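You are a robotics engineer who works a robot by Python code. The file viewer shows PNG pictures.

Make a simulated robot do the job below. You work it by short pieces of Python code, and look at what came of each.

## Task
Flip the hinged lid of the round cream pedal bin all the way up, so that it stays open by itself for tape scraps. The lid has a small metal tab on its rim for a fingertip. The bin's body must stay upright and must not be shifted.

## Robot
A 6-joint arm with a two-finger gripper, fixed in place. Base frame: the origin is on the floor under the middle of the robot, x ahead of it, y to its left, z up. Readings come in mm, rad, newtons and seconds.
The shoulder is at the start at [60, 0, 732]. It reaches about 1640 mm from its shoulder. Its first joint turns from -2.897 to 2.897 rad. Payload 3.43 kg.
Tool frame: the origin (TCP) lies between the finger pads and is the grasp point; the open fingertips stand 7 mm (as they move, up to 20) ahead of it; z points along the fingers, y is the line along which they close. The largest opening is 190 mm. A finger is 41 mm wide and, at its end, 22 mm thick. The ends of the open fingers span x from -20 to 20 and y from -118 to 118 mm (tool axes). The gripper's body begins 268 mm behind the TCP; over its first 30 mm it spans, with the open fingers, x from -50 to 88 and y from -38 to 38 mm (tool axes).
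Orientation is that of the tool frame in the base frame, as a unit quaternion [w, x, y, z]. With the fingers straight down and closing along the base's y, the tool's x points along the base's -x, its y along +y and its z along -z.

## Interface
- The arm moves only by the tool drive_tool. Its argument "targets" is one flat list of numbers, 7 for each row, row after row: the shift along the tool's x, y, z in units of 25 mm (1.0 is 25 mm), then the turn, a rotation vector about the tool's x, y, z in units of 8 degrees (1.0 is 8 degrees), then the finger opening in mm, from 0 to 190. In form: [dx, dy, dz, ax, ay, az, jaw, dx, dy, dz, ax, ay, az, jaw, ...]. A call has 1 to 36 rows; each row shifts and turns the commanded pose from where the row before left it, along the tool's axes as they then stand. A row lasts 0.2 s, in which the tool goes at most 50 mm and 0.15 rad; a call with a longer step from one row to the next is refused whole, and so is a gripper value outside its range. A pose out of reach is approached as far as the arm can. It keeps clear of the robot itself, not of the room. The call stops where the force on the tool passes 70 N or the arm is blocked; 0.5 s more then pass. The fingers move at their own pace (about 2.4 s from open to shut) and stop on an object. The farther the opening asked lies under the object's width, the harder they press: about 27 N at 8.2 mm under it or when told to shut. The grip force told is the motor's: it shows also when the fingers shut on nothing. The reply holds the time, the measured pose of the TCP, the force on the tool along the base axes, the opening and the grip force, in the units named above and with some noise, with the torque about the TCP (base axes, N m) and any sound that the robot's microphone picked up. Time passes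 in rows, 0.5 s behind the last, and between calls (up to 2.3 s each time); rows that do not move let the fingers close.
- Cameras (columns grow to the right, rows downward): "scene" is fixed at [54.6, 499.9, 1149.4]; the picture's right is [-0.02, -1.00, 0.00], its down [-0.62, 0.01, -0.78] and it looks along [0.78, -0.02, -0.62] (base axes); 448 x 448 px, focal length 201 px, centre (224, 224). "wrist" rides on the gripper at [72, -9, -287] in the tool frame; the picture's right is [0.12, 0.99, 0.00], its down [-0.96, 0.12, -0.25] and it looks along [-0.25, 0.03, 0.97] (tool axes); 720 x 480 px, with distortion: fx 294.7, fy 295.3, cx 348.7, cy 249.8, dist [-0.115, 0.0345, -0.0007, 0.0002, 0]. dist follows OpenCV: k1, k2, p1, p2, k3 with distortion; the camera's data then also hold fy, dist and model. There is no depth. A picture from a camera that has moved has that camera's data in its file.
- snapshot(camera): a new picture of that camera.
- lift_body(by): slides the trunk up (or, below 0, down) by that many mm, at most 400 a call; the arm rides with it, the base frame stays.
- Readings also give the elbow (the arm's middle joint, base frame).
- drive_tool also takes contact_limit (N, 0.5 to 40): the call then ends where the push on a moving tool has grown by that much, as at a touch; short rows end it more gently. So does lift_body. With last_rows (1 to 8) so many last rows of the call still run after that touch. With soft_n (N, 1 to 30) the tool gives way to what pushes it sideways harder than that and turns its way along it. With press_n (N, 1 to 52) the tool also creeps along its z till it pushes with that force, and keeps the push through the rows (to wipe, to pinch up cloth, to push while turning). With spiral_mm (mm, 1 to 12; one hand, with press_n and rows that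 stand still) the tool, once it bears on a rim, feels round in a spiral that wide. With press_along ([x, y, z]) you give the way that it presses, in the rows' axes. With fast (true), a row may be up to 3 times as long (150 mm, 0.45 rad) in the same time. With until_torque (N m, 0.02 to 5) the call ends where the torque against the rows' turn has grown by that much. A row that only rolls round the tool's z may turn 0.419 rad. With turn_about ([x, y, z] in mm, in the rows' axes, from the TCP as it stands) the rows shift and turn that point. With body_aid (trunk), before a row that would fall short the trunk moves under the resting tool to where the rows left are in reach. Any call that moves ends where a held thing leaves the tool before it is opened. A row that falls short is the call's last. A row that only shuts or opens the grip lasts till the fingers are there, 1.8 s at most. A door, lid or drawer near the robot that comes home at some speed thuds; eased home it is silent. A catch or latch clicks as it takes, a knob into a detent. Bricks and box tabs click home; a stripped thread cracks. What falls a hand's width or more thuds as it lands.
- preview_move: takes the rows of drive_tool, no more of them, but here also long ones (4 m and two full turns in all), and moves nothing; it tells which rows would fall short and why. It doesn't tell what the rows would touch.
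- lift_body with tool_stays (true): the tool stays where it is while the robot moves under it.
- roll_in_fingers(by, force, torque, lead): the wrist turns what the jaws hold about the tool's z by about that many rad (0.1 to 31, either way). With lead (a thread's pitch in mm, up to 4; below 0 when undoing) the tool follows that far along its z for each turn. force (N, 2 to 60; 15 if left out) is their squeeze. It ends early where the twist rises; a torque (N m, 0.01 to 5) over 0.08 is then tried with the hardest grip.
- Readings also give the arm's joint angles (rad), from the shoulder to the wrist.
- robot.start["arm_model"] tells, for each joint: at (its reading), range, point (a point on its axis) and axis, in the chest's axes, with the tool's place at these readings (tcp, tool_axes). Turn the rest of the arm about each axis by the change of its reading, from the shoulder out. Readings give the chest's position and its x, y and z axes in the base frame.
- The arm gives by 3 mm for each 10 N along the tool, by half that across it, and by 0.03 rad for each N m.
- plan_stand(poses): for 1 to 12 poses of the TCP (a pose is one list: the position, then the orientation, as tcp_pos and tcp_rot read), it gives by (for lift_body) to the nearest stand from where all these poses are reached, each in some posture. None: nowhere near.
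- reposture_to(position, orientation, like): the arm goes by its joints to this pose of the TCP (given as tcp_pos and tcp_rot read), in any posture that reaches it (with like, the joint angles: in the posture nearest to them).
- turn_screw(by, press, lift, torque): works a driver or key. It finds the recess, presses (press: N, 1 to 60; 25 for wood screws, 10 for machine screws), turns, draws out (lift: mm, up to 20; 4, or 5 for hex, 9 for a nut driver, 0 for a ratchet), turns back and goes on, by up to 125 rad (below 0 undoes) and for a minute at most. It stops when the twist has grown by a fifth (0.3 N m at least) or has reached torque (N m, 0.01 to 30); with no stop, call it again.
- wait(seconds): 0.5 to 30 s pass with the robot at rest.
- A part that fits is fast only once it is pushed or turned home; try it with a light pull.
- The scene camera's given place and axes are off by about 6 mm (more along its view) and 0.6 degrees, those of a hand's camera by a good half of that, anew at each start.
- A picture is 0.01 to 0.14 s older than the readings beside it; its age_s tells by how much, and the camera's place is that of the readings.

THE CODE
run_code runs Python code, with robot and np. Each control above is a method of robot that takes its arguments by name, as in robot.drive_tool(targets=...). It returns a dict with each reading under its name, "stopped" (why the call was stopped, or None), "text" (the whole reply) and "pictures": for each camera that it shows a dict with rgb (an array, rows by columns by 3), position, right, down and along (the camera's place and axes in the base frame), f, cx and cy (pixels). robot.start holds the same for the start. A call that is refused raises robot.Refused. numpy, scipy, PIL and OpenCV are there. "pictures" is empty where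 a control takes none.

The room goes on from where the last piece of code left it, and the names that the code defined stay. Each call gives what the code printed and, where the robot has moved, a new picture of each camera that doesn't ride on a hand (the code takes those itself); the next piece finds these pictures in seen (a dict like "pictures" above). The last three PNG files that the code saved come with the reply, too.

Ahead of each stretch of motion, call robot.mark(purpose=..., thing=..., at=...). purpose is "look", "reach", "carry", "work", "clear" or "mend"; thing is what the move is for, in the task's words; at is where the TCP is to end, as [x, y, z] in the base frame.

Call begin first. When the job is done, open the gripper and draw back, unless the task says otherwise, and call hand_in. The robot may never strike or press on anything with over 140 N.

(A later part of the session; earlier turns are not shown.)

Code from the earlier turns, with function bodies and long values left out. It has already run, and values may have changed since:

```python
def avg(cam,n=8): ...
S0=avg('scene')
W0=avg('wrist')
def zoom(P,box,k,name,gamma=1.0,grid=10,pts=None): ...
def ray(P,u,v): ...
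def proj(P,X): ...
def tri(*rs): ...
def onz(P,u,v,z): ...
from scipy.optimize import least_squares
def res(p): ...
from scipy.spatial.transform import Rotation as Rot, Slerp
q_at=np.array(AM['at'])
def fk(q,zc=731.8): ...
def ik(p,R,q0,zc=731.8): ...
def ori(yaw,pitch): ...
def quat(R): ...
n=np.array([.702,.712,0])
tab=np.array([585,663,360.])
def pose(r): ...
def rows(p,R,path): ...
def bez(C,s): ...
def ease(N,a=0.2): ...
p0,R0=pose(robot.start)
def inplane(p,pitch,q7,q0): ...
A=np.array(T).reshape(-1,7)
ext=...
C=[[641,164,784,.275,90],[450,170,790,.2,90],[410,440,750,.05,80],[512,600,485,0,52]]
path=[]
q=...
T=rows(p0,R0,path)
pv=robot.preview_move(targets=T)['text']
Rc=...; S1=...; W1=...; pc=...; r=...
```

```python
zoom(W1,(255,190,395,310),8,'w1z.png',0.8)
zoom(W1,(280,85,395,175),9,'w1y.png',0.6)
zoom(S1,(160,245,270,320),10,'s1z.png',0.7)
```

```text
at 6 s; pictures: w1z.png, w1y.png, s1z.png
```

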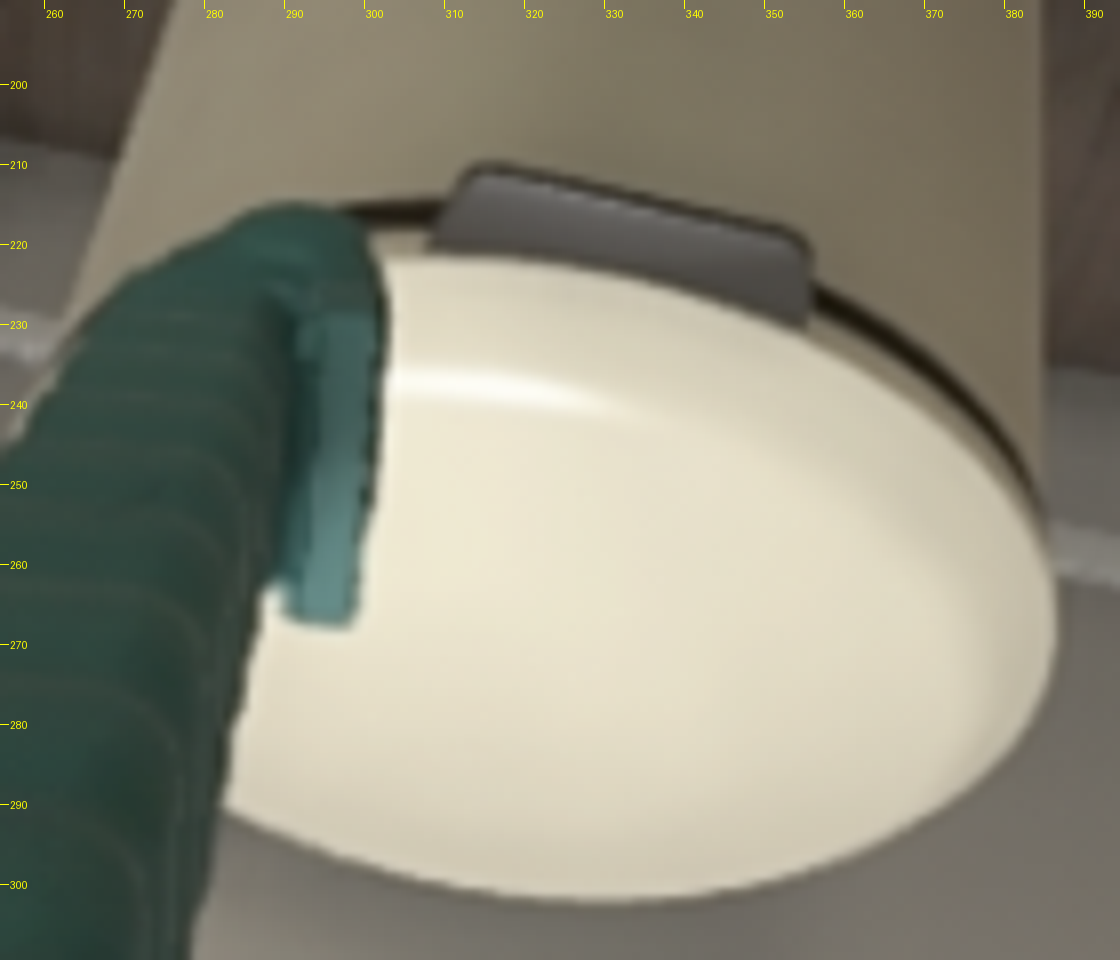

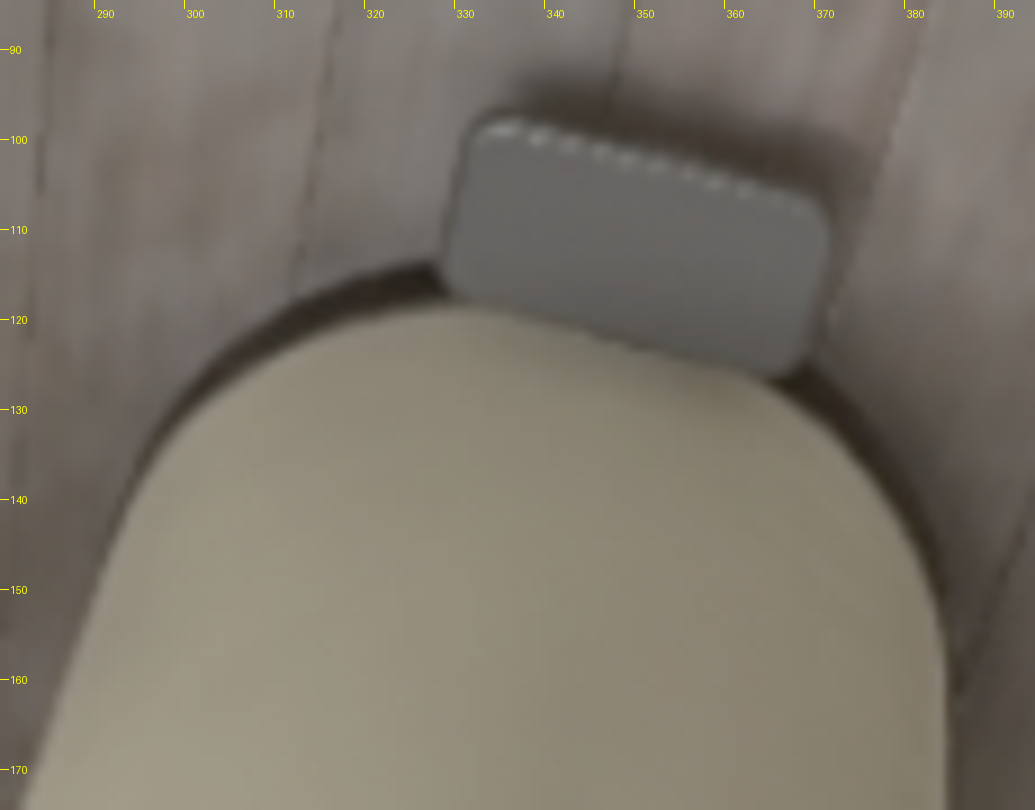

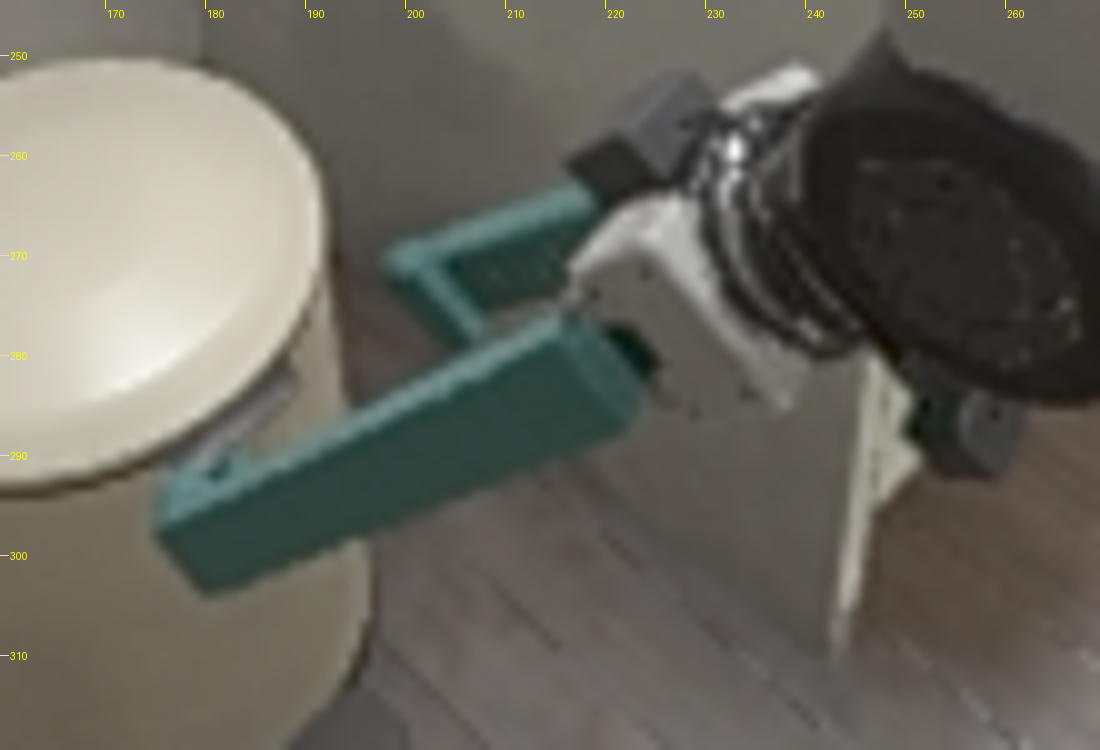

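```python
def corr(P,e):
    Q=dict(P);M=np.stack([P['right'],P['down'],P['along']],1)
    Q['position']=P['position']+M@e[:3];M=M@Rot.from_rotvec(np.radians(e[3:6])).as_matrix()
    Q['right'],Q['down'],Q['along']=M.T
    return Q
OBS={'W1':dict(P=W1,tab=[(312.3,209.7),(356.2,219.3)],root=[(307.5,221),(355.5,230.7)],ped=[(331.8,96),(372.5,106.8)],
  ring=[(300,216),(307,215.8),(358,226.8),(365,230.6),(372,236),(378,242),(382.5,249)],
  bot=[(326,113.5),(316,116.5),(307,121.5),(300,128),(370,124.5),(376,130.5),(381,139)],
  sil=[(384.5,165),(384.5,200),(384.7,240),(289.5,153),(282,174),(276.5,190),(262.5,228)]),
 'W0':dict(P=W0,tab=[(534.8,216.6),(556,199.3)],root=[(538.3,224),(561,206.3)],ped=[(475,199.3),(496,183.3)],
  ring=[(525.8,268),(524.3,260),(524.3,252),(526.3,241),(530.5,232),(535.5,225)],bot=[(480,209),(475.5,217),(473.3,227),(473.3,236)],sil=[(520,196.3),(550,200.5)]),
 'S0':dict(P=S0,tab=[(190,283.5),(178.3,292.6)],ped=[(201,317.7),(187.8,331)],ring=[(150,291.3),(155,292.9),(160,293.5),(166,293.1),(172,291.6)],
  bot=[(160,325),(166,327.3),(172,327.9),(178,327),(182,325.8),(196,310)],sil=[(144,290),(150,305),(155,316.5),(193.3,280),(195.8,298)])}
names='cx cy yaw Rb Rring zring Rbot tabr tabw tabz rootr pedr pedw pedz'.split()
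def BA(x):
    cx,cy,yaw,Rb,Rr,zr,Rbot,tr,tw,tz,rr,pr,pw,pz=x[:14];c=np.array([cx,cy,0]);y=np.radians(yaw)
    N=np.array([np.cos(y),np.sin(y),0]);Tt=np.array([N[1],-N[0],0]);out=[]
    for k,o in OBS.items():
        P=corr(o['P'],x[14:20] if k[0]=='W' else x[20:26])
        for key,(a,b,z) in dict(tab=(tr,tw,tz),root=(rr,tw,tz),ped=(pr,pw,pz)).items():
            if key in o: out+=list((proj(P,[c-N*a+Tt*b+[0,0,z],c-N*a-Tt*b+[0,0,z]])-o[key]).ravel()/0.6)
        for key,(R_,z) in dict(ring=(Rr,zr),bot=(Rbot,1)).items():
            for u,v in o.get(key,[]):
                X=onz(P,u,v,z);a=np.arctan2(X[1]-cy,X[0]-cx)
                pp=proj(P,[[cx+R_*np.cos(b),cy+R_*np.sin(b),z] for b in(a-.01,a+.01)]);d=pp[1]-pp[0];d/=np.linalg.norm(d);e=np.array([u,v])-pp[0]
                out.append((d[0]*e[1]-d[1]*e[0])/.6)
        for u,v in o.get('sil',[]):
            O,d=ray(P,u,v);m=np.cross(d,[0,0,1]);m/=np.linalg.norm(m);L=np.linalg.norm((c-O)[:2])/np.linalg.norm(d[:2])
            out.append((abs((c-O)@m)-Rb)/L*P['f']/.6)
    out+=list(x[14:17]/2.5)+list(x[17:20]/.3)+list(x[20:23]/[5,5,9])+list(x[23:26]/.5)
    return np.array(out)
x0=np.r_[685,760,45,120,122,350,122,140,32,360,122,170,45,40,np.zeros(12)]
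B=least_squares(BA,x0);sd=np.sqrt(np.diag(np.linalg.inv(B.jac.T@B.jac)))
for a,b,c in zip(names,B.x,sd):print(a,round(b,1),round(c,1))
print(B.x[14:20],B.x[20:],np.sqrt(np.mean(B.fun**2)));print(B.fun.round(1))
pm,Rm=pose(r)
Wc=corr(W1,B.x[14:20]);Sc=corr(S1,B.x[20:26])
for u,v in [(248,206),(385,236),(567,274)]: X=onz(Wc,u,v,0);print(X,X@n)
ft=[pm+Rm@np.array([a,b,c]) for a in(-20.5,20.5) for b in(-50,50,-72,72) for c in (16,-20)]
zoom(W1,(265,200,445,295),7,'a.png',0.6,pts=proj(Wc,ft));zoom(S1,(160,245,240,320),12,'b.png',0.7,pts=proj(Sc,ft))
```

```text
cx 690.8 2.3
cy 762.1 3.9
yaw 45.3 0.3
Rb 122.5 1.0
Rring 122.3 1.7
zring 338.0 3.4
Rbot 124.1 2.2
tabr 146.7 2.3
tabw 35.8 0.5
tabz 354.1 2.6
rootr 121.7 2.3
pedr 174.7 2.7
pedw 45.5 0.8
pedz 40.1 5.9
[-2.13  1.87  2.99 -0.19 -0.07  0.29] [ 1.51  0.31  0.24 -0.31  0.37 -0.31] 0.7676661241420134
[-2.2  0.2  1.8  0.6  2.6 -0.4 -3.4 -1.1 -0.   0.5  0.9  0.1  0.1 -0.4
 -0.   0.4  0.3  0.5  0.5 -0.2 -0.3 -0.2 -0.1  0.5  0.4 -0.5 -0.5 -0.8
 -0.7 -0.   0.  -0.2  1.2 -1.5 -0.5  1.2 -0.6  0.3 -0.1  0.2  0.8 -0.3
 -0.3 -0.6 -0.3 -0.6 -0.4 -0.2  0.5  0.1 -0.5  0.5  0.5 -0.2  0.2  0.
  0.2  1.  -1.6 -0.6 -0.  -0.7  0.8 -0.2 -0.7 -0.5 -0.4 -0.2 -0.1  0.1
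  1.  -0.2 -0.6 -0.7 -0.2 -0.1  0.2  0.5  0.3  0.5  0.3 -0.9  0.7  1.2
 -0.6 -0.2  1.   0.3  0.1  0.  -0.6  0.7 -0.6]
[1053.82  772.24    0.  ] 1289.6155533978194
[ 725.52 1107.5     0.  ] 1297.8575535642176
[ 175.22 1642.02    0.  ] 1292.1195837443088
at 6 s; pictures: a.png, b.png
```

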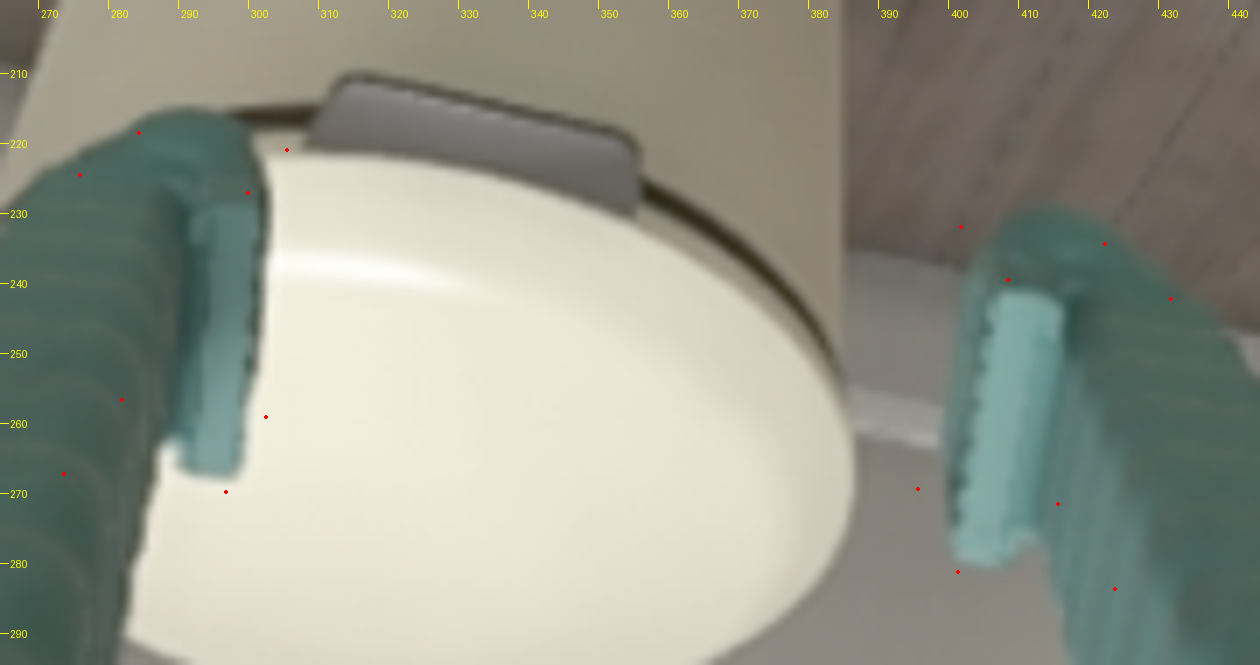

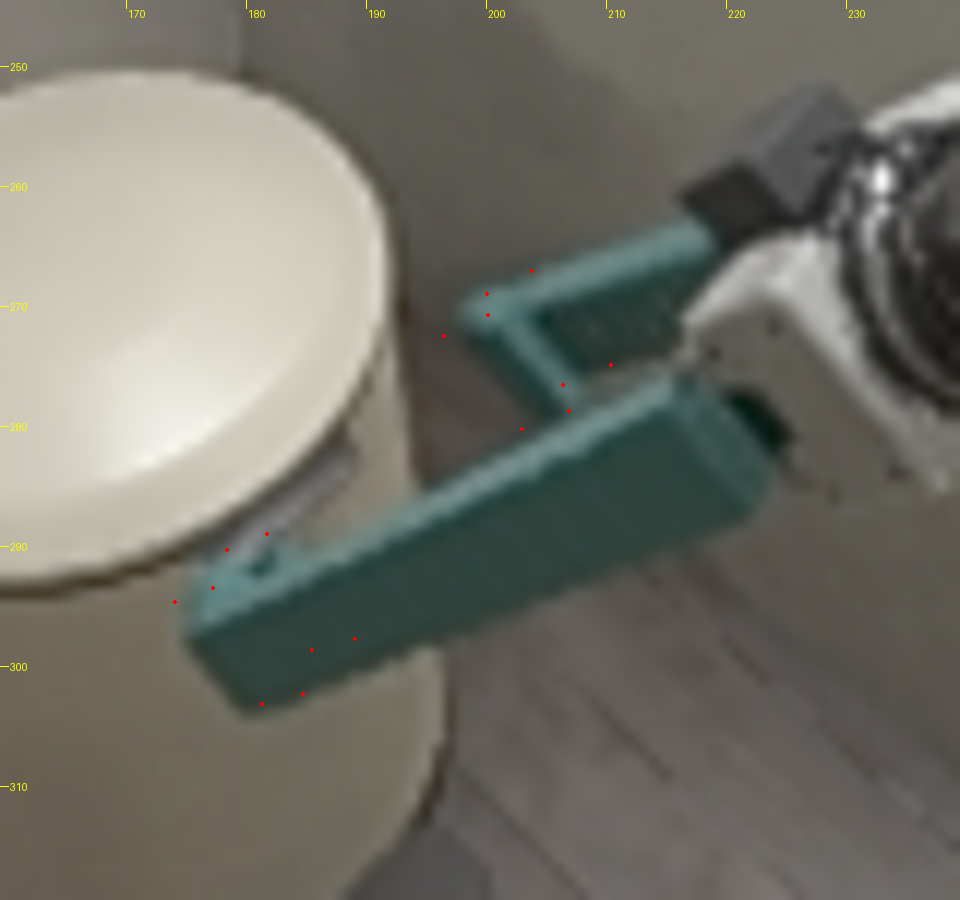

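```python
cen=np.array([690.8,762.1,0]);YAW=45.3
n=np.array([np.cos(np.radians(YAW)),np.sin(np.radians(YAW)),0]);tt=np.array([n[1],-n[0],0]);ez=np.array([0,0,1.])
TIP=np.array([-20.5,0,20])
def loc(X): X=np.array(X)-cen; return np.array([X@n,X@tt,X[2]])
def tip_pose(a,z,pitch,t=0,yaw=None):
    R=ori(YAW if yaw is None else yaw,pitch);return cen+n*a+tt*t+ez*z-R@TIP,R
qs,_=ik(pc,Rc,r['joint angles'])
pe,Re=tip_pose(-163,322,22);qe,_=ik(pe,Re,[-1,1.2,0,2.5,.2,-1.8,.1]);print(qs,qe)
path=[];N=15;q=qs
sl=Slerp([0,1],Rot.from_matrix([Rc,Re]))
a0=pc+Rc@TIP;a1=pe+Re@TIP
for i,s in enumerate(ease(N,.25)):
    R=sl(s).as_matrix();tp=bez([a0,cen-182*n+ez*335,a1],s);p=tp-R@TIP
    q,_=ik(p,R,q);path.append((p,R,float(max(0,100-10*(i+1)))))
    print(loc(tp).round(),q)
T=rows(pc,Rc,path);print(robot.preview_move(targets=T)['text'])
```

```text
[-0.93  0.53  0.    2.51 -0.   -0.57  0.  ] [-1.    1.26  0.    2.52  0.2  -1.81  0.13]
[-212.  -16.  478.] [-0.93  0.54  0.    2.52  0.   -0.59 -0.  ]
[-210.  -15.  468.] [-0.93  0.57  0.    2.53  0.01 -0.65 -0.  ]
[-206.  -13.  452.] [-0.93  0.62  0.    2.55  0.02 -0.75 -0.  ]
[-202.  -11.  431.] [-0.93  0.69  0.    2.57  0.03 -0.88 -0.  ]
[-197.   -9.  411.] [-0.93  0.77  0.    2.58  0.04 -1.02  0.  ]
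[-192.   -7.  392.] [-0.94  0.84  0.    2.59  0.06 -1.15  0.01]
[-187.   -5.  376.] [-0.94  0.92  0.    2.59  0.07 -1.27  0.02]
[-183.   -4.  362.] [-0.95  0.99  0.    2.59  0.09 -1.38  0.03]
[-179.   -2.  350.] [-0.96  1.05  0.    2.58  0.1  -1.48  0.05]
[-174.   -1.  340.] [-0.97  1.11  0.    2.57  0.12 -1.58  0.07]
[-171.   -1.  332.] [-0.98  1.16  0.    2.56  0.15 -1.66  0.08]
[-167.   -0.  326.] [-0.99  1.21  0.    2.54  0.17 -1.73  0.1 ]
[-165.   -0.  324.] [-0.99  1.23  0.    2.53  0.19 -1.78  0.12]
[-163.   -0.  322.] [-1.    1.25  0.    2.53  0.2  -1.8   0.13]
[-163.   -0.  322.] [-1.    1.26  0.    2.52  0.2  -1.81  0.13]
would fall short: row 5, 6, 7, 8, 9, 10, 11, 12 (row 5: joint 3 at its end (1 is at the shoulder); short by 22.0 mm and 0.052 rad; another posture of the arm reaches the last pose; with body_aid the robot looks for a place from which the rows are in reach)
at 6 s; pictures: scene
```

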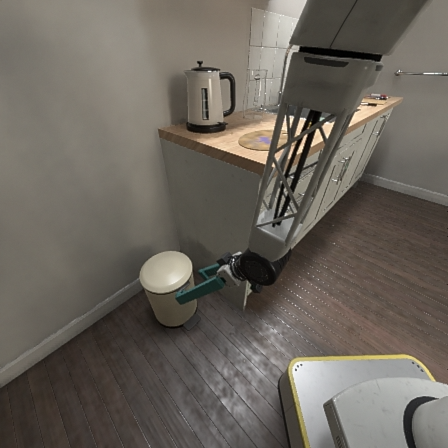

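```python
path=[];N=16;q=qs
for i,s in enumerate(ease(N,.25)):
    R=sl(float(bez([0,0.12,0.55,1],s))).as_matrix();tp=bez([a0,cen-175*n+ez*385,cen-165*n+ez*322,a1],s);p=tp-R@TIP
    q,_=ik(p,R,q);path.append((p,R,float(max(0,100-10*(i+1)))))
    print(loc(tp).round(),q)
T=rows(pc,Rc,path);print(robot.preview_move(targets=T)['text'])
```

```text
[-212.  -16.  479.] [-0.92  0.54  0.    2.52 -0.   -0.58 -0.  ]
[-208.  -15.  470.] [-0.92  0.56  0.    2.52 -0.   -0.61 -0.  ]
[-203.  -13.  456.] [-0.92  0.6   0.    2.52  0.   -0.66 -0.  ]
[-196.  -10.  436.] [-0.91  0.65  0.    2.52  0.   -0.74 -0.  ]
[-189.   -7.  416.] [-0.91  0.71  0.    2.53  0.01 -0.84 -0.  ]
[-184.   -5.  397.] [-0.92  0.77  0.    2.54  0.02 -0.94 -0.  ]
[-179.   -3.  381.] [-0.92  0.83  0.    2.55  0.03 -1.05  0.  ]
[-174.   -2.  366.] [-0.92  0.9   0.    2.55  0.05 -1.17  0.01]
[-171.   -1.  353.] [-0.93  0.96  0.    2.56  0.06 -1.28  0.02]
[-168.   -1.  342.] [-0.94  1.03  0.    2.56  0.08 -1.4   0.03]
[-166.   -0.  333.] [-0.96  1.09  0.    2.55  0.11 -1.51  0.05]
[-165.   -0.  327.] [-0.97  1.15  0.    2.55  0.13 -1.62  0.07]
[-164.   -0.  324.] [-0.98  1.2   0.    2.54  0.16 -1.71  0.1 ]
[-163.   -0.  322.] [-0.99  1.23  0.    2.53  0.18 -1.77  0.11]
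[-163.   -0.  322.] [-1.    1.25  0.    2.53  0.2  -1.8   0.12]
[-163.   -0.  322.] [-1.    1.26  0.    2.52  0.2  -1.81  0.13]
every row is in reach
at 6 s; pictures: scene
```

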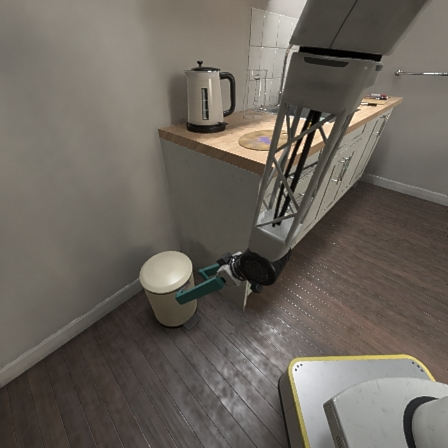

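```python
robot.mark(purpose='reach',thing="metal tab on the pedal bin's lid",at=[float(x) for x in path[-1][0]])
r=robot.drive_tool(targets=T);print(r['text'])
pc,Rc=path[-1][:2];pm,Rm=pose(r);print(pc,loc(pm+Rm@TIP))
W2=avg('wrist');S2=avg('scene');r2=r
mod=[cen-n*146.7+tt*s*35.8+ez*354.1 for s in(-1,1)]+[cen+122.3*(n*np.cos(a)+tt*np.sin(a))+ez*338 for a in np.radians(np.arange(100,261,10))]
ft=[pm+Rm@np.array([a,b,c]) for a in(-20.5,20.5) for b in(-22,0,22) for c in (20,-20)]
zoom(W2,(260,190,440,330),7,'a.png',0.7,pts=proj(corr(W2,B.x[14:20]),mod+ft));zoom(S2,(155,255,235,330),12,'b.png',0.7,pts=proj(corr(S2,B.x[20:]),mod[:2]+ft))
```

```text
time: 9.0
tcp_pos: [558.3, 627.0, 310.9]
tcp_rot: [0.514, -0.321, 0.766, 0.214]
wrist_force: [0.6, -1.1, 0.3]
ft_torque: [-0.03, 0.0, 0.0]
grip_width: 0.0
grip_force: 25.3
joint angles: [-0.998, 1.253, 0.0, 2.524, 0.197, -1.805, 0.124]
elbow: [431.9, 580.3, 907.5]
joints allow a turn about the tool's z of: [2.793, -3.142]
trunk travel left (down, up): [-107.0, 133.0]
chest position: [-0.8, 1.0, 731.8]
chest axes: [[1.0, 0.0, -0.0001], [0.0, 1.0, -0.0004], [0.0001, 0.0004, 1.0]]
[557.7  627.6  310.48] [-162.94    0.78  322.27]
at 9 s; pictures: scene, a.png, b.png
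```

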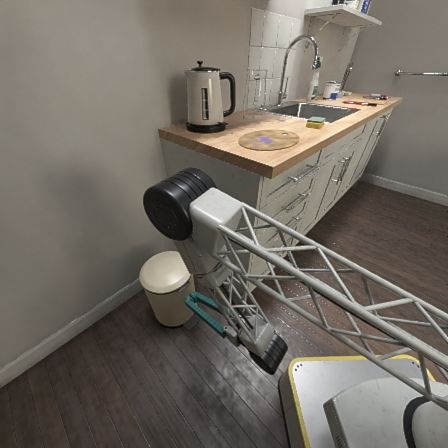

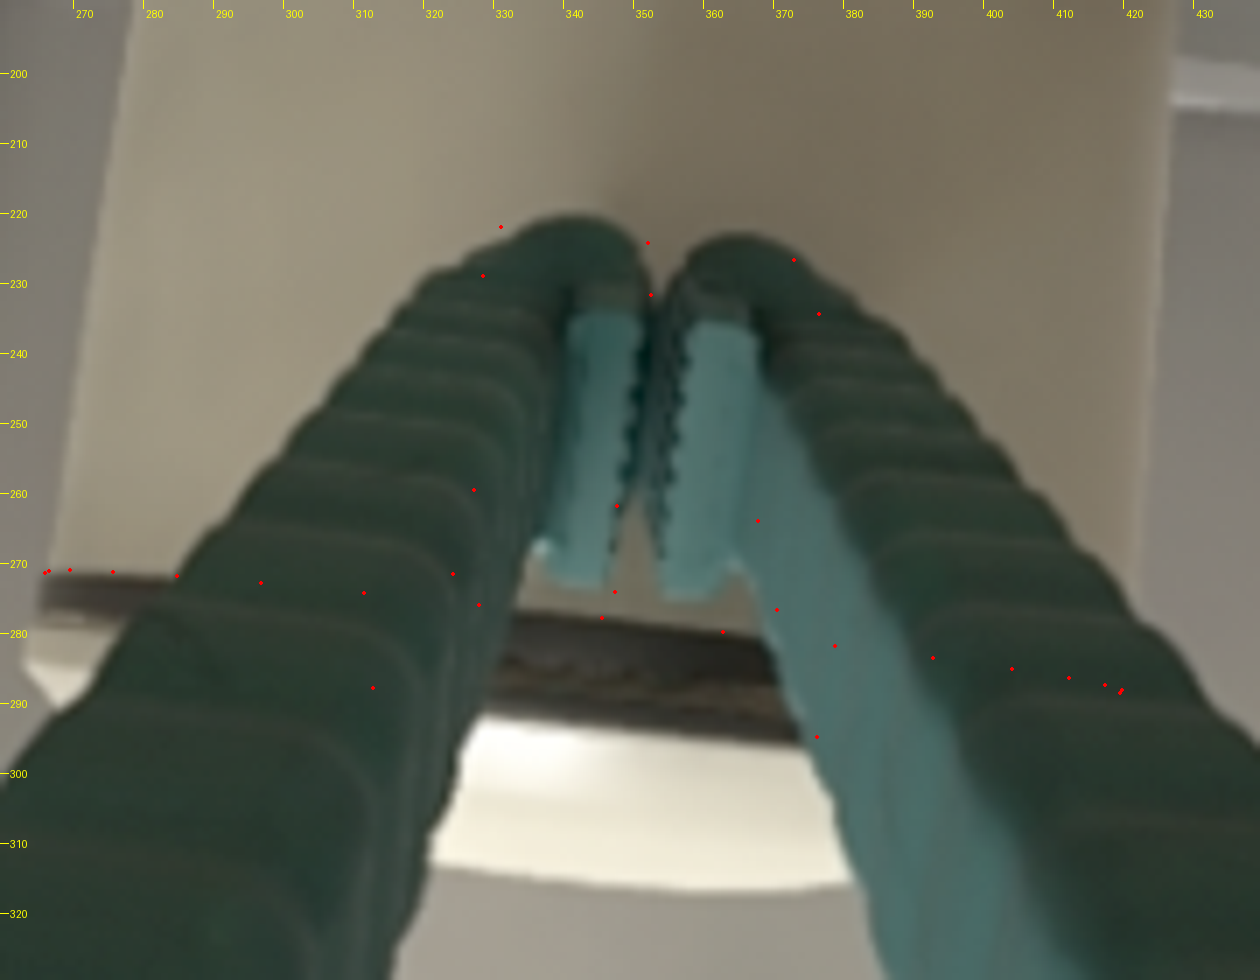

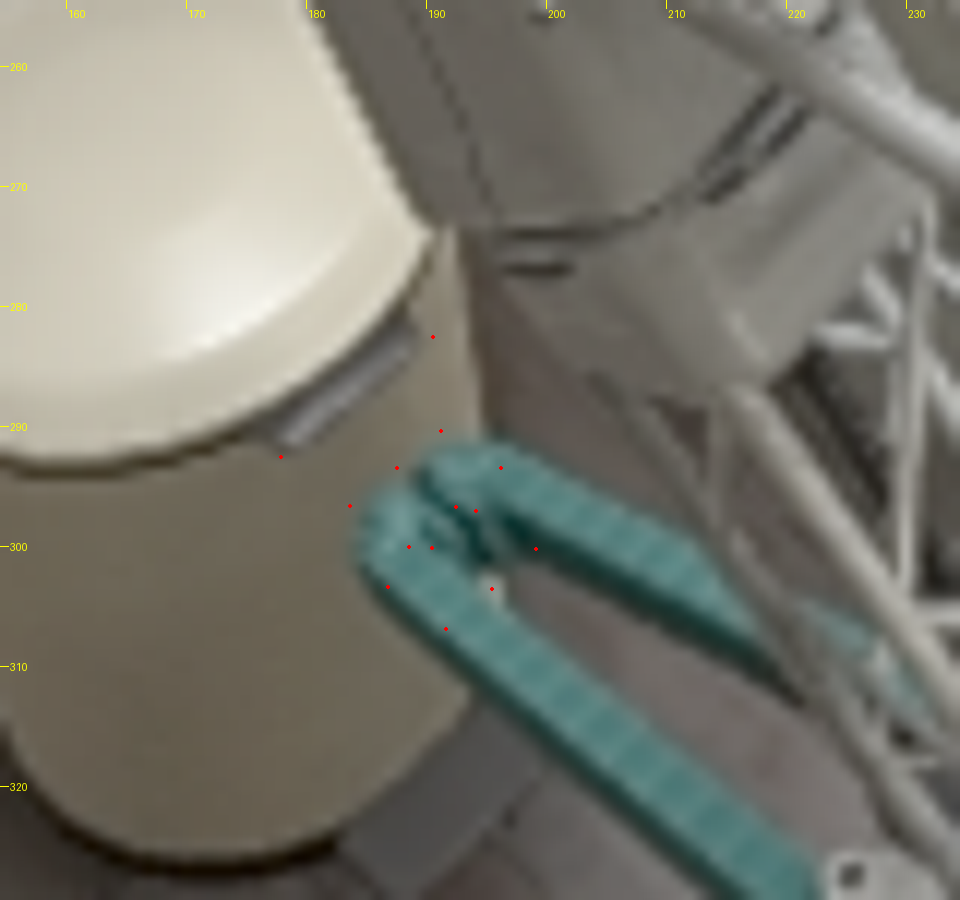

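```python
OBS['W2']=dict(P=W2,sil=[(278.5,190),(273.5,222),(267.5,265),(427,195),(425,230),(422.5,270)])
roots={k:OBS[k].pop('root') for k in('W0','W1')}
def ld(pp,uv):
    d=pp[1]-pp[0];d/=np.linalg.norm(d);e=np.array(uv)-pp[0];return d[0]*e[1]-d[1]*e[0]
def BA2(x):
    out=list(BA(x[:26]));cx,cy,yaw,Rb,Rr,zr,Rbot,tr,tw,tz,rr=x[:11];th=x[26];c=np.array([cx,cy,0]);y=np.radians(yaw)
    N=np.array([np.cos(y),np.sin(y),0]);Tt=np.array([N[1],-N[0],0])
    for k,o in roots.items():
        P=corr(OBS[k]['P'],x[14:20]);out+=list((proj(P,[c-N*rr+s*Tt*tw+ez*(tz+th) for s in(1,-1)])-o).ravel()/.7)
    P=corr(W2,x[14:20])
    for rad,z,v in [(tr,tz+th,293.5),(tr,tz,289.7),(Rr,zr,282)]:
        out.append(ld(proj(P,[c-N*rad+s*Tt*10+ez*z for s in(1,-1)]),(345,v))/.6)
    out.append((Rr-Rb-1)/1.)
    out+=list((proj(P,[pm+Rm@np.array([0,0,-20])])[0]-[351.3,254.3])/1.0)
    return np.array(out)
B2=least_squares(BA2,np.r_[B.x,4]);Cv=np.linalg.inv(B2.jac.T@B2.jac);sd=np.sqrt(np.diag(Cv))
for a,b,c in zip(names,B2.x,sd):print(a,round(b,1),round(c,1))
print(B2.x[14:20],B2.x[20:],np.sqrt(np.mean(B2.fun**2)))
c2=np.r_[B2.x[:2],0];print('centre',loc(c2),'front wall',loc(c2)[0]-B2.x[3],'tab edge',loc(c2)[0]-B2.x[7])
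g=np.zeros(27);g[:2]=n[:2];g[3]=-1;print(np.sqrt(g@Cv@g));g[3]=0;g[7]=-1;print(np.sqrt(g@Cv@g))
Sc=corr(S2,B2.x[20:26])
for uv in [(186,295.8),(190,292.5),(185,297),(191.5,291.5)]: print('tip',loc(onz(Sc,*uv,322.5)))
print('tab edge',loc(onz(Sc,184.2,287.8,353)))
Wc=corr(W1,B2.x[14:20]);print('lid edge',loc(onz(Wc,332,223.5,356)),'tab edge',loc(onz(Wc,334,213.6,352)))
zoom(W2,(0,0,720,480),2,'w2.png',0.8,50);zoom(W2,(255,255,385,325),10,'a.png',0.5)
```

```text
cx 689.0 1.3
cy 760.0 1.5
yaw 45.4 0.2
Rb 121.5 0.6
Rring 123.0 1.0
zring 342.2 1.1
Rbot 121.7 1.3
tabr 142.4 1.7
tabw 35.5 0.4
tabz 351.8 1.0
rootr 121.0 1.8
pedr 172.5 2.4
pedw 45.4 0.8
pedz 42.2 4.5
[-3.63  1.17  3.97 -0.23  0.03  0.28] [ 0.59  1.41  2.26 -0.27  0.42 -0.35  4.32] 0.7143789156030786
centre [-2.76  0.22  0.  ] front wall -124.29171178004559 tab edge -145.18353029517576
1.3013506343076437
1.0755353750677439
tip [-167.23  -10.83  322.5 ]
tip [-167.22   12.29  322.5 ]
tip [-168.7   -17.66  322.5 ]
tip [-168.18   20.34  322.5 ]
tab edge [-147.05   -0.91  353.  ]
lid edge [-128.73    0.85  356.  ] tab edge [-146.98    1.54  352.  ]
at 9 s; pictures: w2.png, a.png
```

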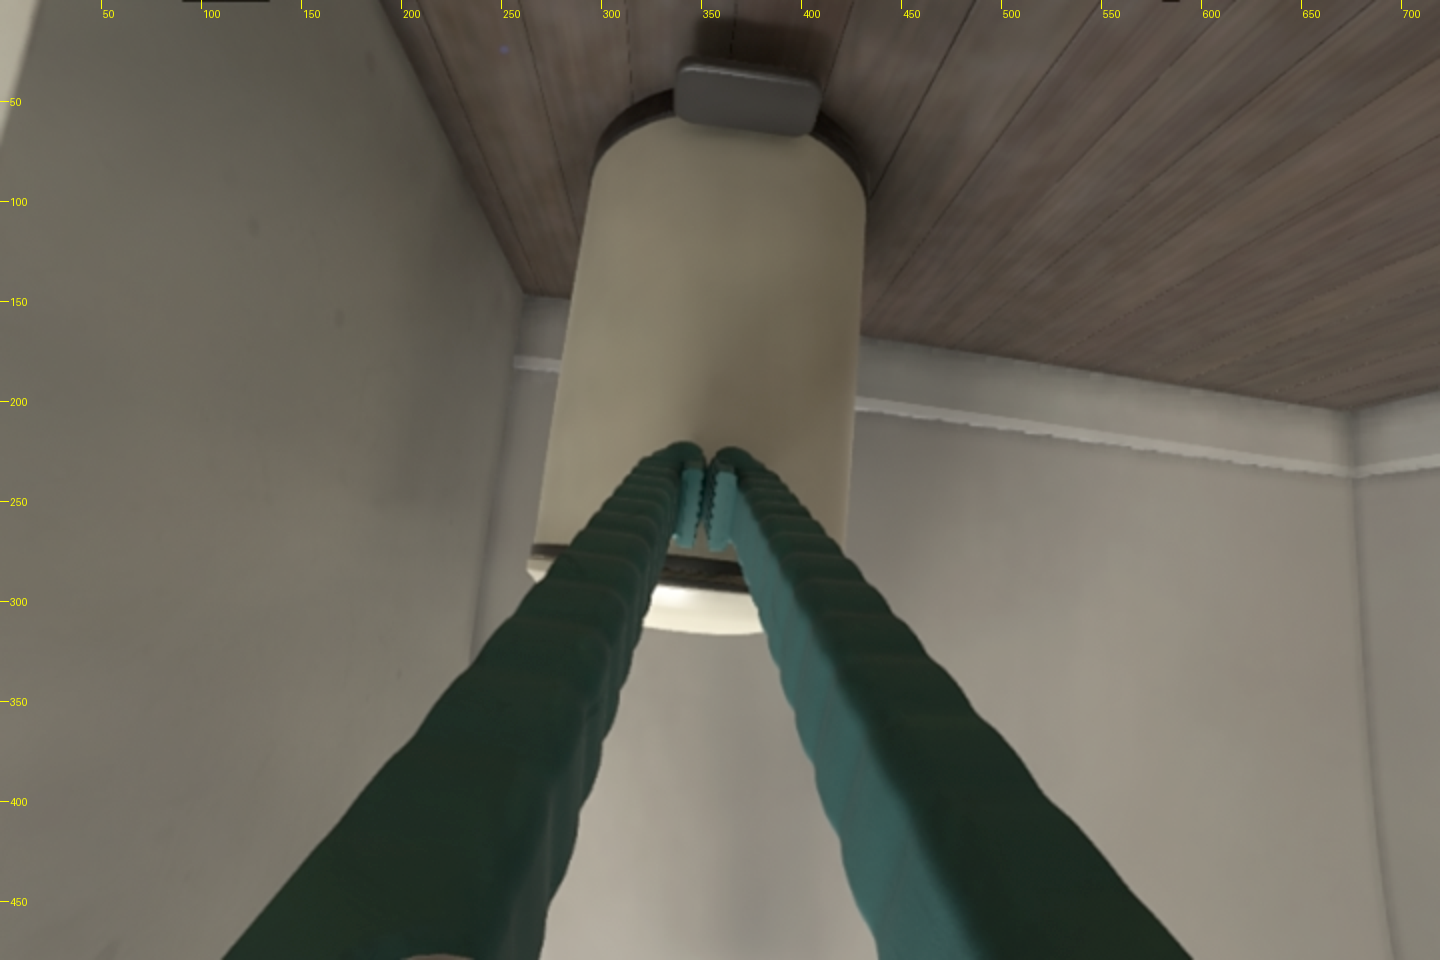

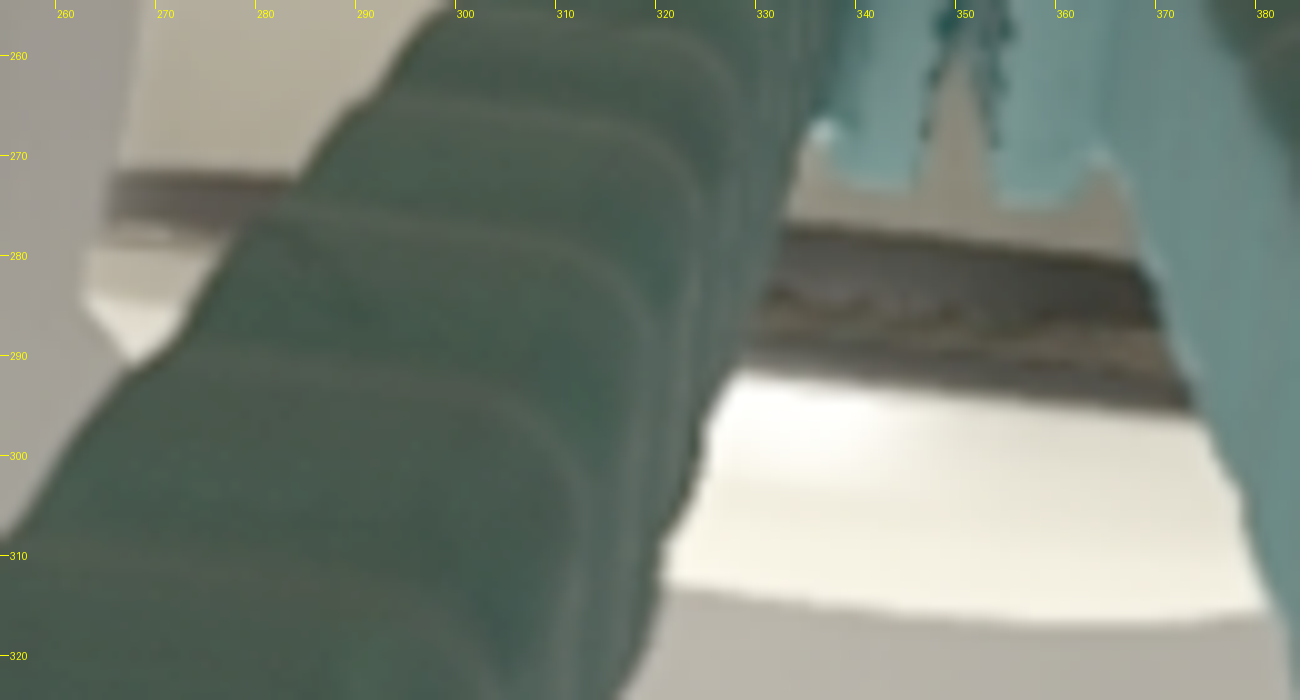

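```python
path=[]
for s in ease(9,.25):
    a,z=bez([(-163,322),(-135,326),(-129.5,340)],s);p,R=tip_pose(a,z,22);path.append((p,R,0.))
H=np.array([125.,348.]);RAD=254.5
def arc(th,rad=None,Hh=None):
    rad=RAD if rad is None else rad;Hh=H if Hh is None else Hh
    pitch=22+np.interp(th,[0,8,50,110],[0,0,10,12])
    return tip_pose(Hh[0]-rad*np.cos(np.radians(th)),Hh[1]+rad*np.sin(np.radians(th)),pitch)
ext=path+[arc(th)+(0.,) for th in range(0,106,7)]
q=r['joint angles']
for p,R,j in ext[8:]:
    q,_=ik(p,R,q);print(loc(p+R@TIP).round(),q,loc(fk(q)[2][3]).round())
pv=robot.preview_move(targets=rows(pc,Rc,ext))['text'];print(pv)
if 'every row' in pv:
    robot.mark(purpose='reach',thing="metal tab on the pedal bin's lid",at=[float(x) for x in path[-1][0]])
    r=robot.drive_tool(targets=rows(pc,Rc,path),contact_limit=3.5);print(r['text'])
    pc,Rc=path[-1][:2];pm3,Rm3=pose(r);print(loc(pm3+Rm3@TIP))
    W3=avg('wrist');S3=avg('scene')
    zoom(W3,(240,190,450,330),6,'a.png',0.7);zoom(S3,(135,245,225,335),11,'b.png',0.7)
```

```text
[-129.   -0.  340.] [-0.99  1.19  0.    2.49  0.18 -1.72  0.1 ] [-323.  -43.  948.]
[-129.   -0.  348.] [-0.99  1.18  0.    2.49  0.18 -1.71  0.1 ] [-326.  -42.  958.]
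[-128.    0.  379.] [-0.98  1.12  0.    2.52  0.18 -1.68  0.09] [-340.  -39.  996.]
[-122.    0.  410.] [-0.98  1.04  0.    2.53  0.17 -1.58  0.08] [-363.  -32. 1050.]
[-113.   -0.  439.] [-0.98  0.95  0.    2.53  0.17 -1.47  0.06] [-392.  -23. 1104.]
[-100.    0.  467.] [-0.97  0.87  0.    2.51  0.16 -1.34  0.04] [-425.  -13. 1154.]
[-83.  -0. 494.] [-0.96  0.79  0.    2.48  0.16 -1.2   0.02] [-458.   -3. 1197.]
[-64.   0. 518.] [-0.95  0.72  0.    2.44  0.16 -1.06  0.  ] [-489.    6. 1232.]
[-42.   0. 540.] [-0.95  0.67  0.    2.38  0.16 -0.93 -0.02] [-515.   14. 1258.]
[-17.   0. 559.] [-0.94  0.64  0.    2.33  0.17 -0.84 -0.03] [-529.   20. 1270.]
[  9.   0. 575.] [-0.93  0.63  0.    2.27  0.17 -0.77 -0.05] [-536.   24. 1277.]
[ 38.   0. 587.] [-0.93  0.62  0.    2.21  0.18 -0.7  -0.06] [-538.   27. 1279.]
[ 68.  -0. 596.] [-0.92  0.63  0.    2.15  0.18 -0.63 -0.08] [-535.   29. 1276.]
[ 98.  -0. 601.] [-0.91  0.64  0.    2.08  0.19 -0.58 -0.09] [-527.   31. 1270.]
[129.   0. 602.] [-0.91  0.66  0.    2.01  0.2  -0.53 -0.11] [-516.   32. 1261.]
[160.  -0. 600.] [-0.9   0.69  0.    1.94  0.2  -0.48 -0.12] [-502.   33. 1248.]
[191.  -0. 594.] [-0.9   0.72  0.    1.88  0.21 -0.44 -0.13] [-486.   33. 1233.]
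every row is in reach
time: 11.4
tcp_pos: [581.8, 651.3, 328.2]
tcp_rot: [0.515, -0.321, 0.765, 0.214]
wrist_force: [-0.6, -0.6, -0.3]
ft_torque: [0.0, 0.0, 0.03]
grip_width: 0.0
grip_force: 25.4
joint angles: [-0.984, 1.19, 0.0, 2.487, 0.182, -1.71, 0.096]
elbow: [434.3, 562.8, 950.9]
joints allow a turn about the tool's z of: [2.793, -2.967]
trunk travel left (down, up): [-107.0, 133.0]
chest position: [-0.8, 1.0, 731.8]
chest axes: [[1.0, 0.0, -0.0001], [0.0, 1.0, -0.0004], [0.0001, 0.0004, 1.0]]
[-129.17    0.38  339.63]
at 11 s; pictures: scene, a.png, b.png
```

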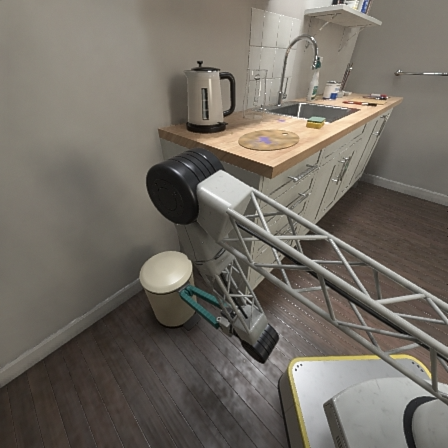

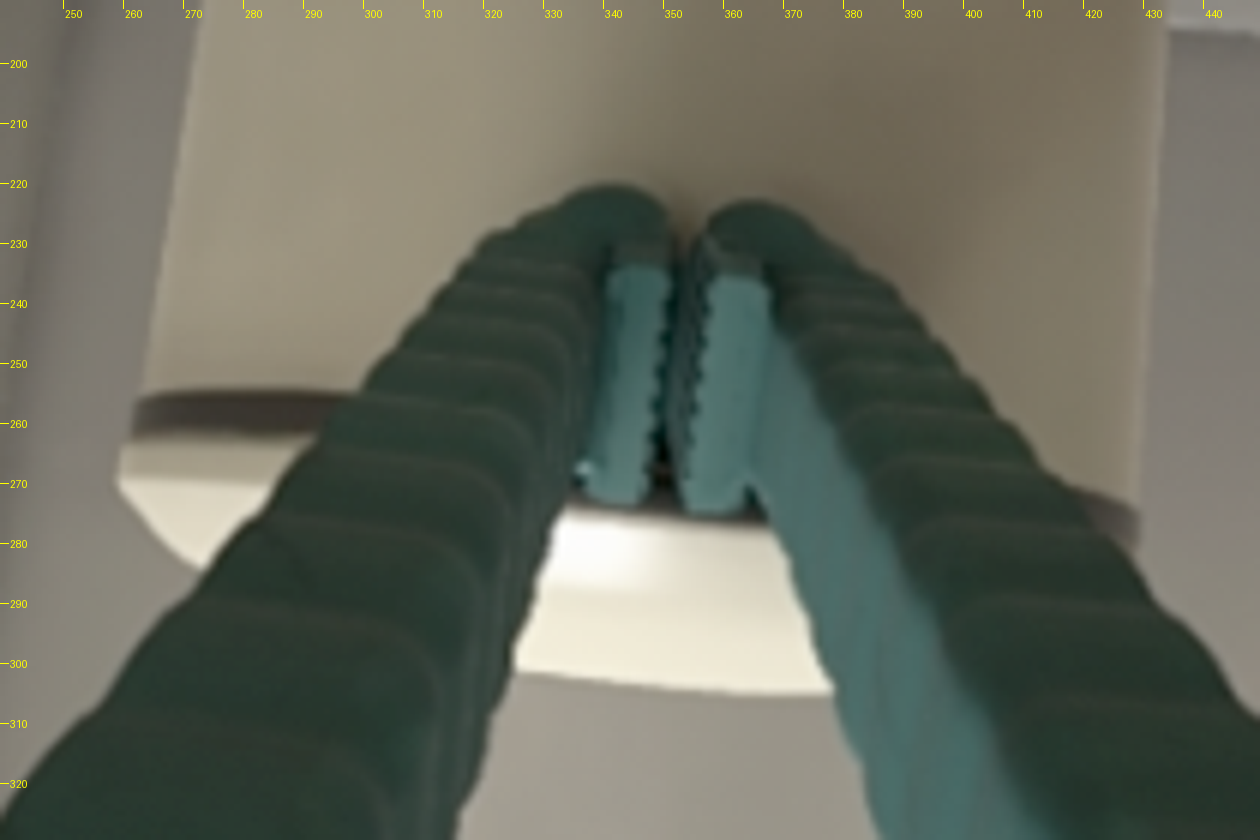

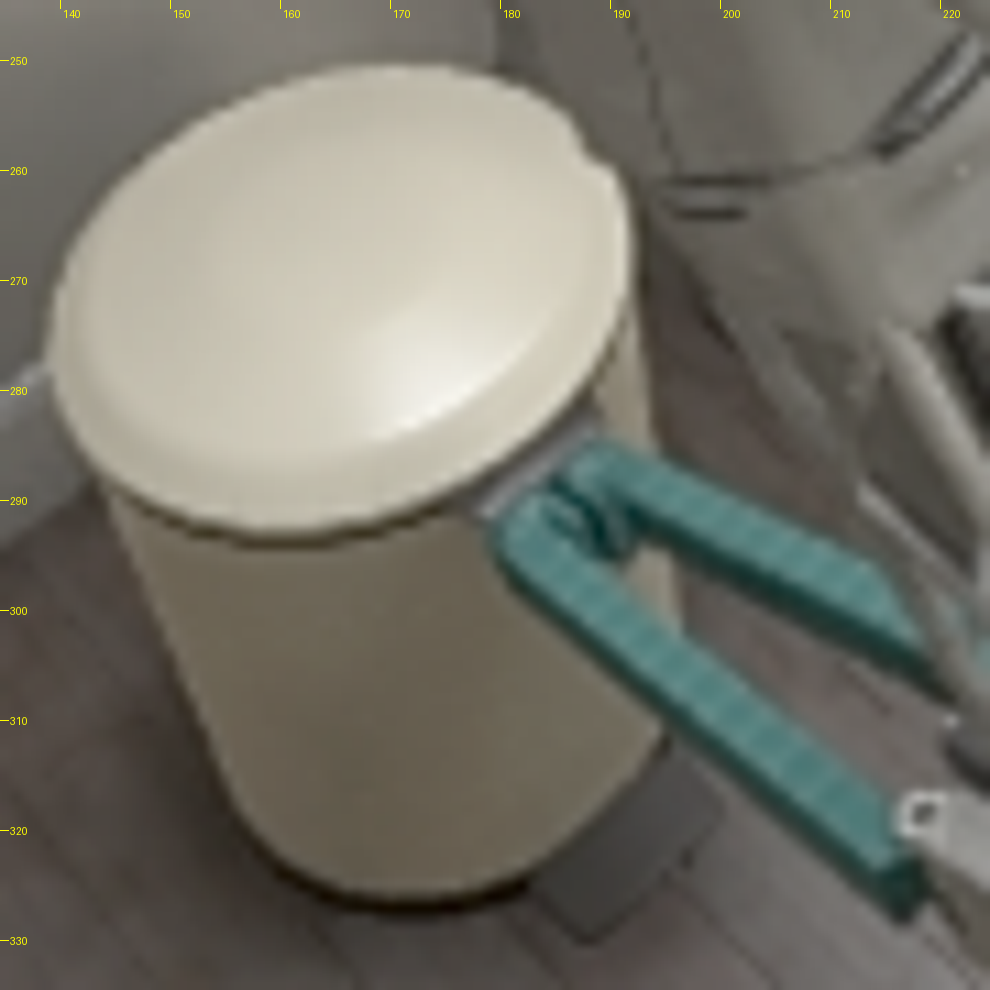

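```python
path=[]
for s in ease(22,.12):
    th=-1.8+s*46.8
    path.append(arc(th,np.interp(th,[2,20],[254.5,252.5]))+(0.,))
robot.mark(purpose='work',thing="hinged lid of the pedal bin",at=[float(x) for x in path[-1][0]])
r=robot.drive_tool(targets=rows(pc,Rc,path),contact_limit=8);print(r['text'])
pc,Rc=path[-1][:2];pm4,Rm4=pose(r);print(loc(pm4+Rm4@TIP),loc(pc+Rc@TIP))
W4=avg('wrist');S4=avg('scene')
zoom(W4,(180,60,520,340),4,'a.png',0.7,20);zoom(S4,(120,215,230,335),9,'b.png',0.7)
```

```text
time: 20.5
tcp_pos: [632.9, 705.1, 521.2]
tcp_rot: [0.457, -0.334, 0.802, 0.19]
wrist_force: [-0.1, -0.9, -0.9]
ft_torque: [0.03, 0.02, 0.03]
grip_width: 0.0
grip_force: 25.4
joint angles: [-0.951, 0.7, 0.0, 2.414, 0.166, -1.009, -0.005]
elbow: [346.4, 402.6, 1242.7]
joints allow a turn about the tool's z of: [2.967, -2.967]
trunk travel left (down, up): [-107.0, 133.0]
chest position: [-0.7, 1.0, 731.7]
chest axes: [[1.0, 0.0, -0.0001], [0.0, 1.0, -0.0004], [0.0001, 0.0004, 1.0]]
[-53.58  -1.02 528.63] [-53.54  -0.   526.54]
at 21 s; pictures: scene, a.png, b.png
```

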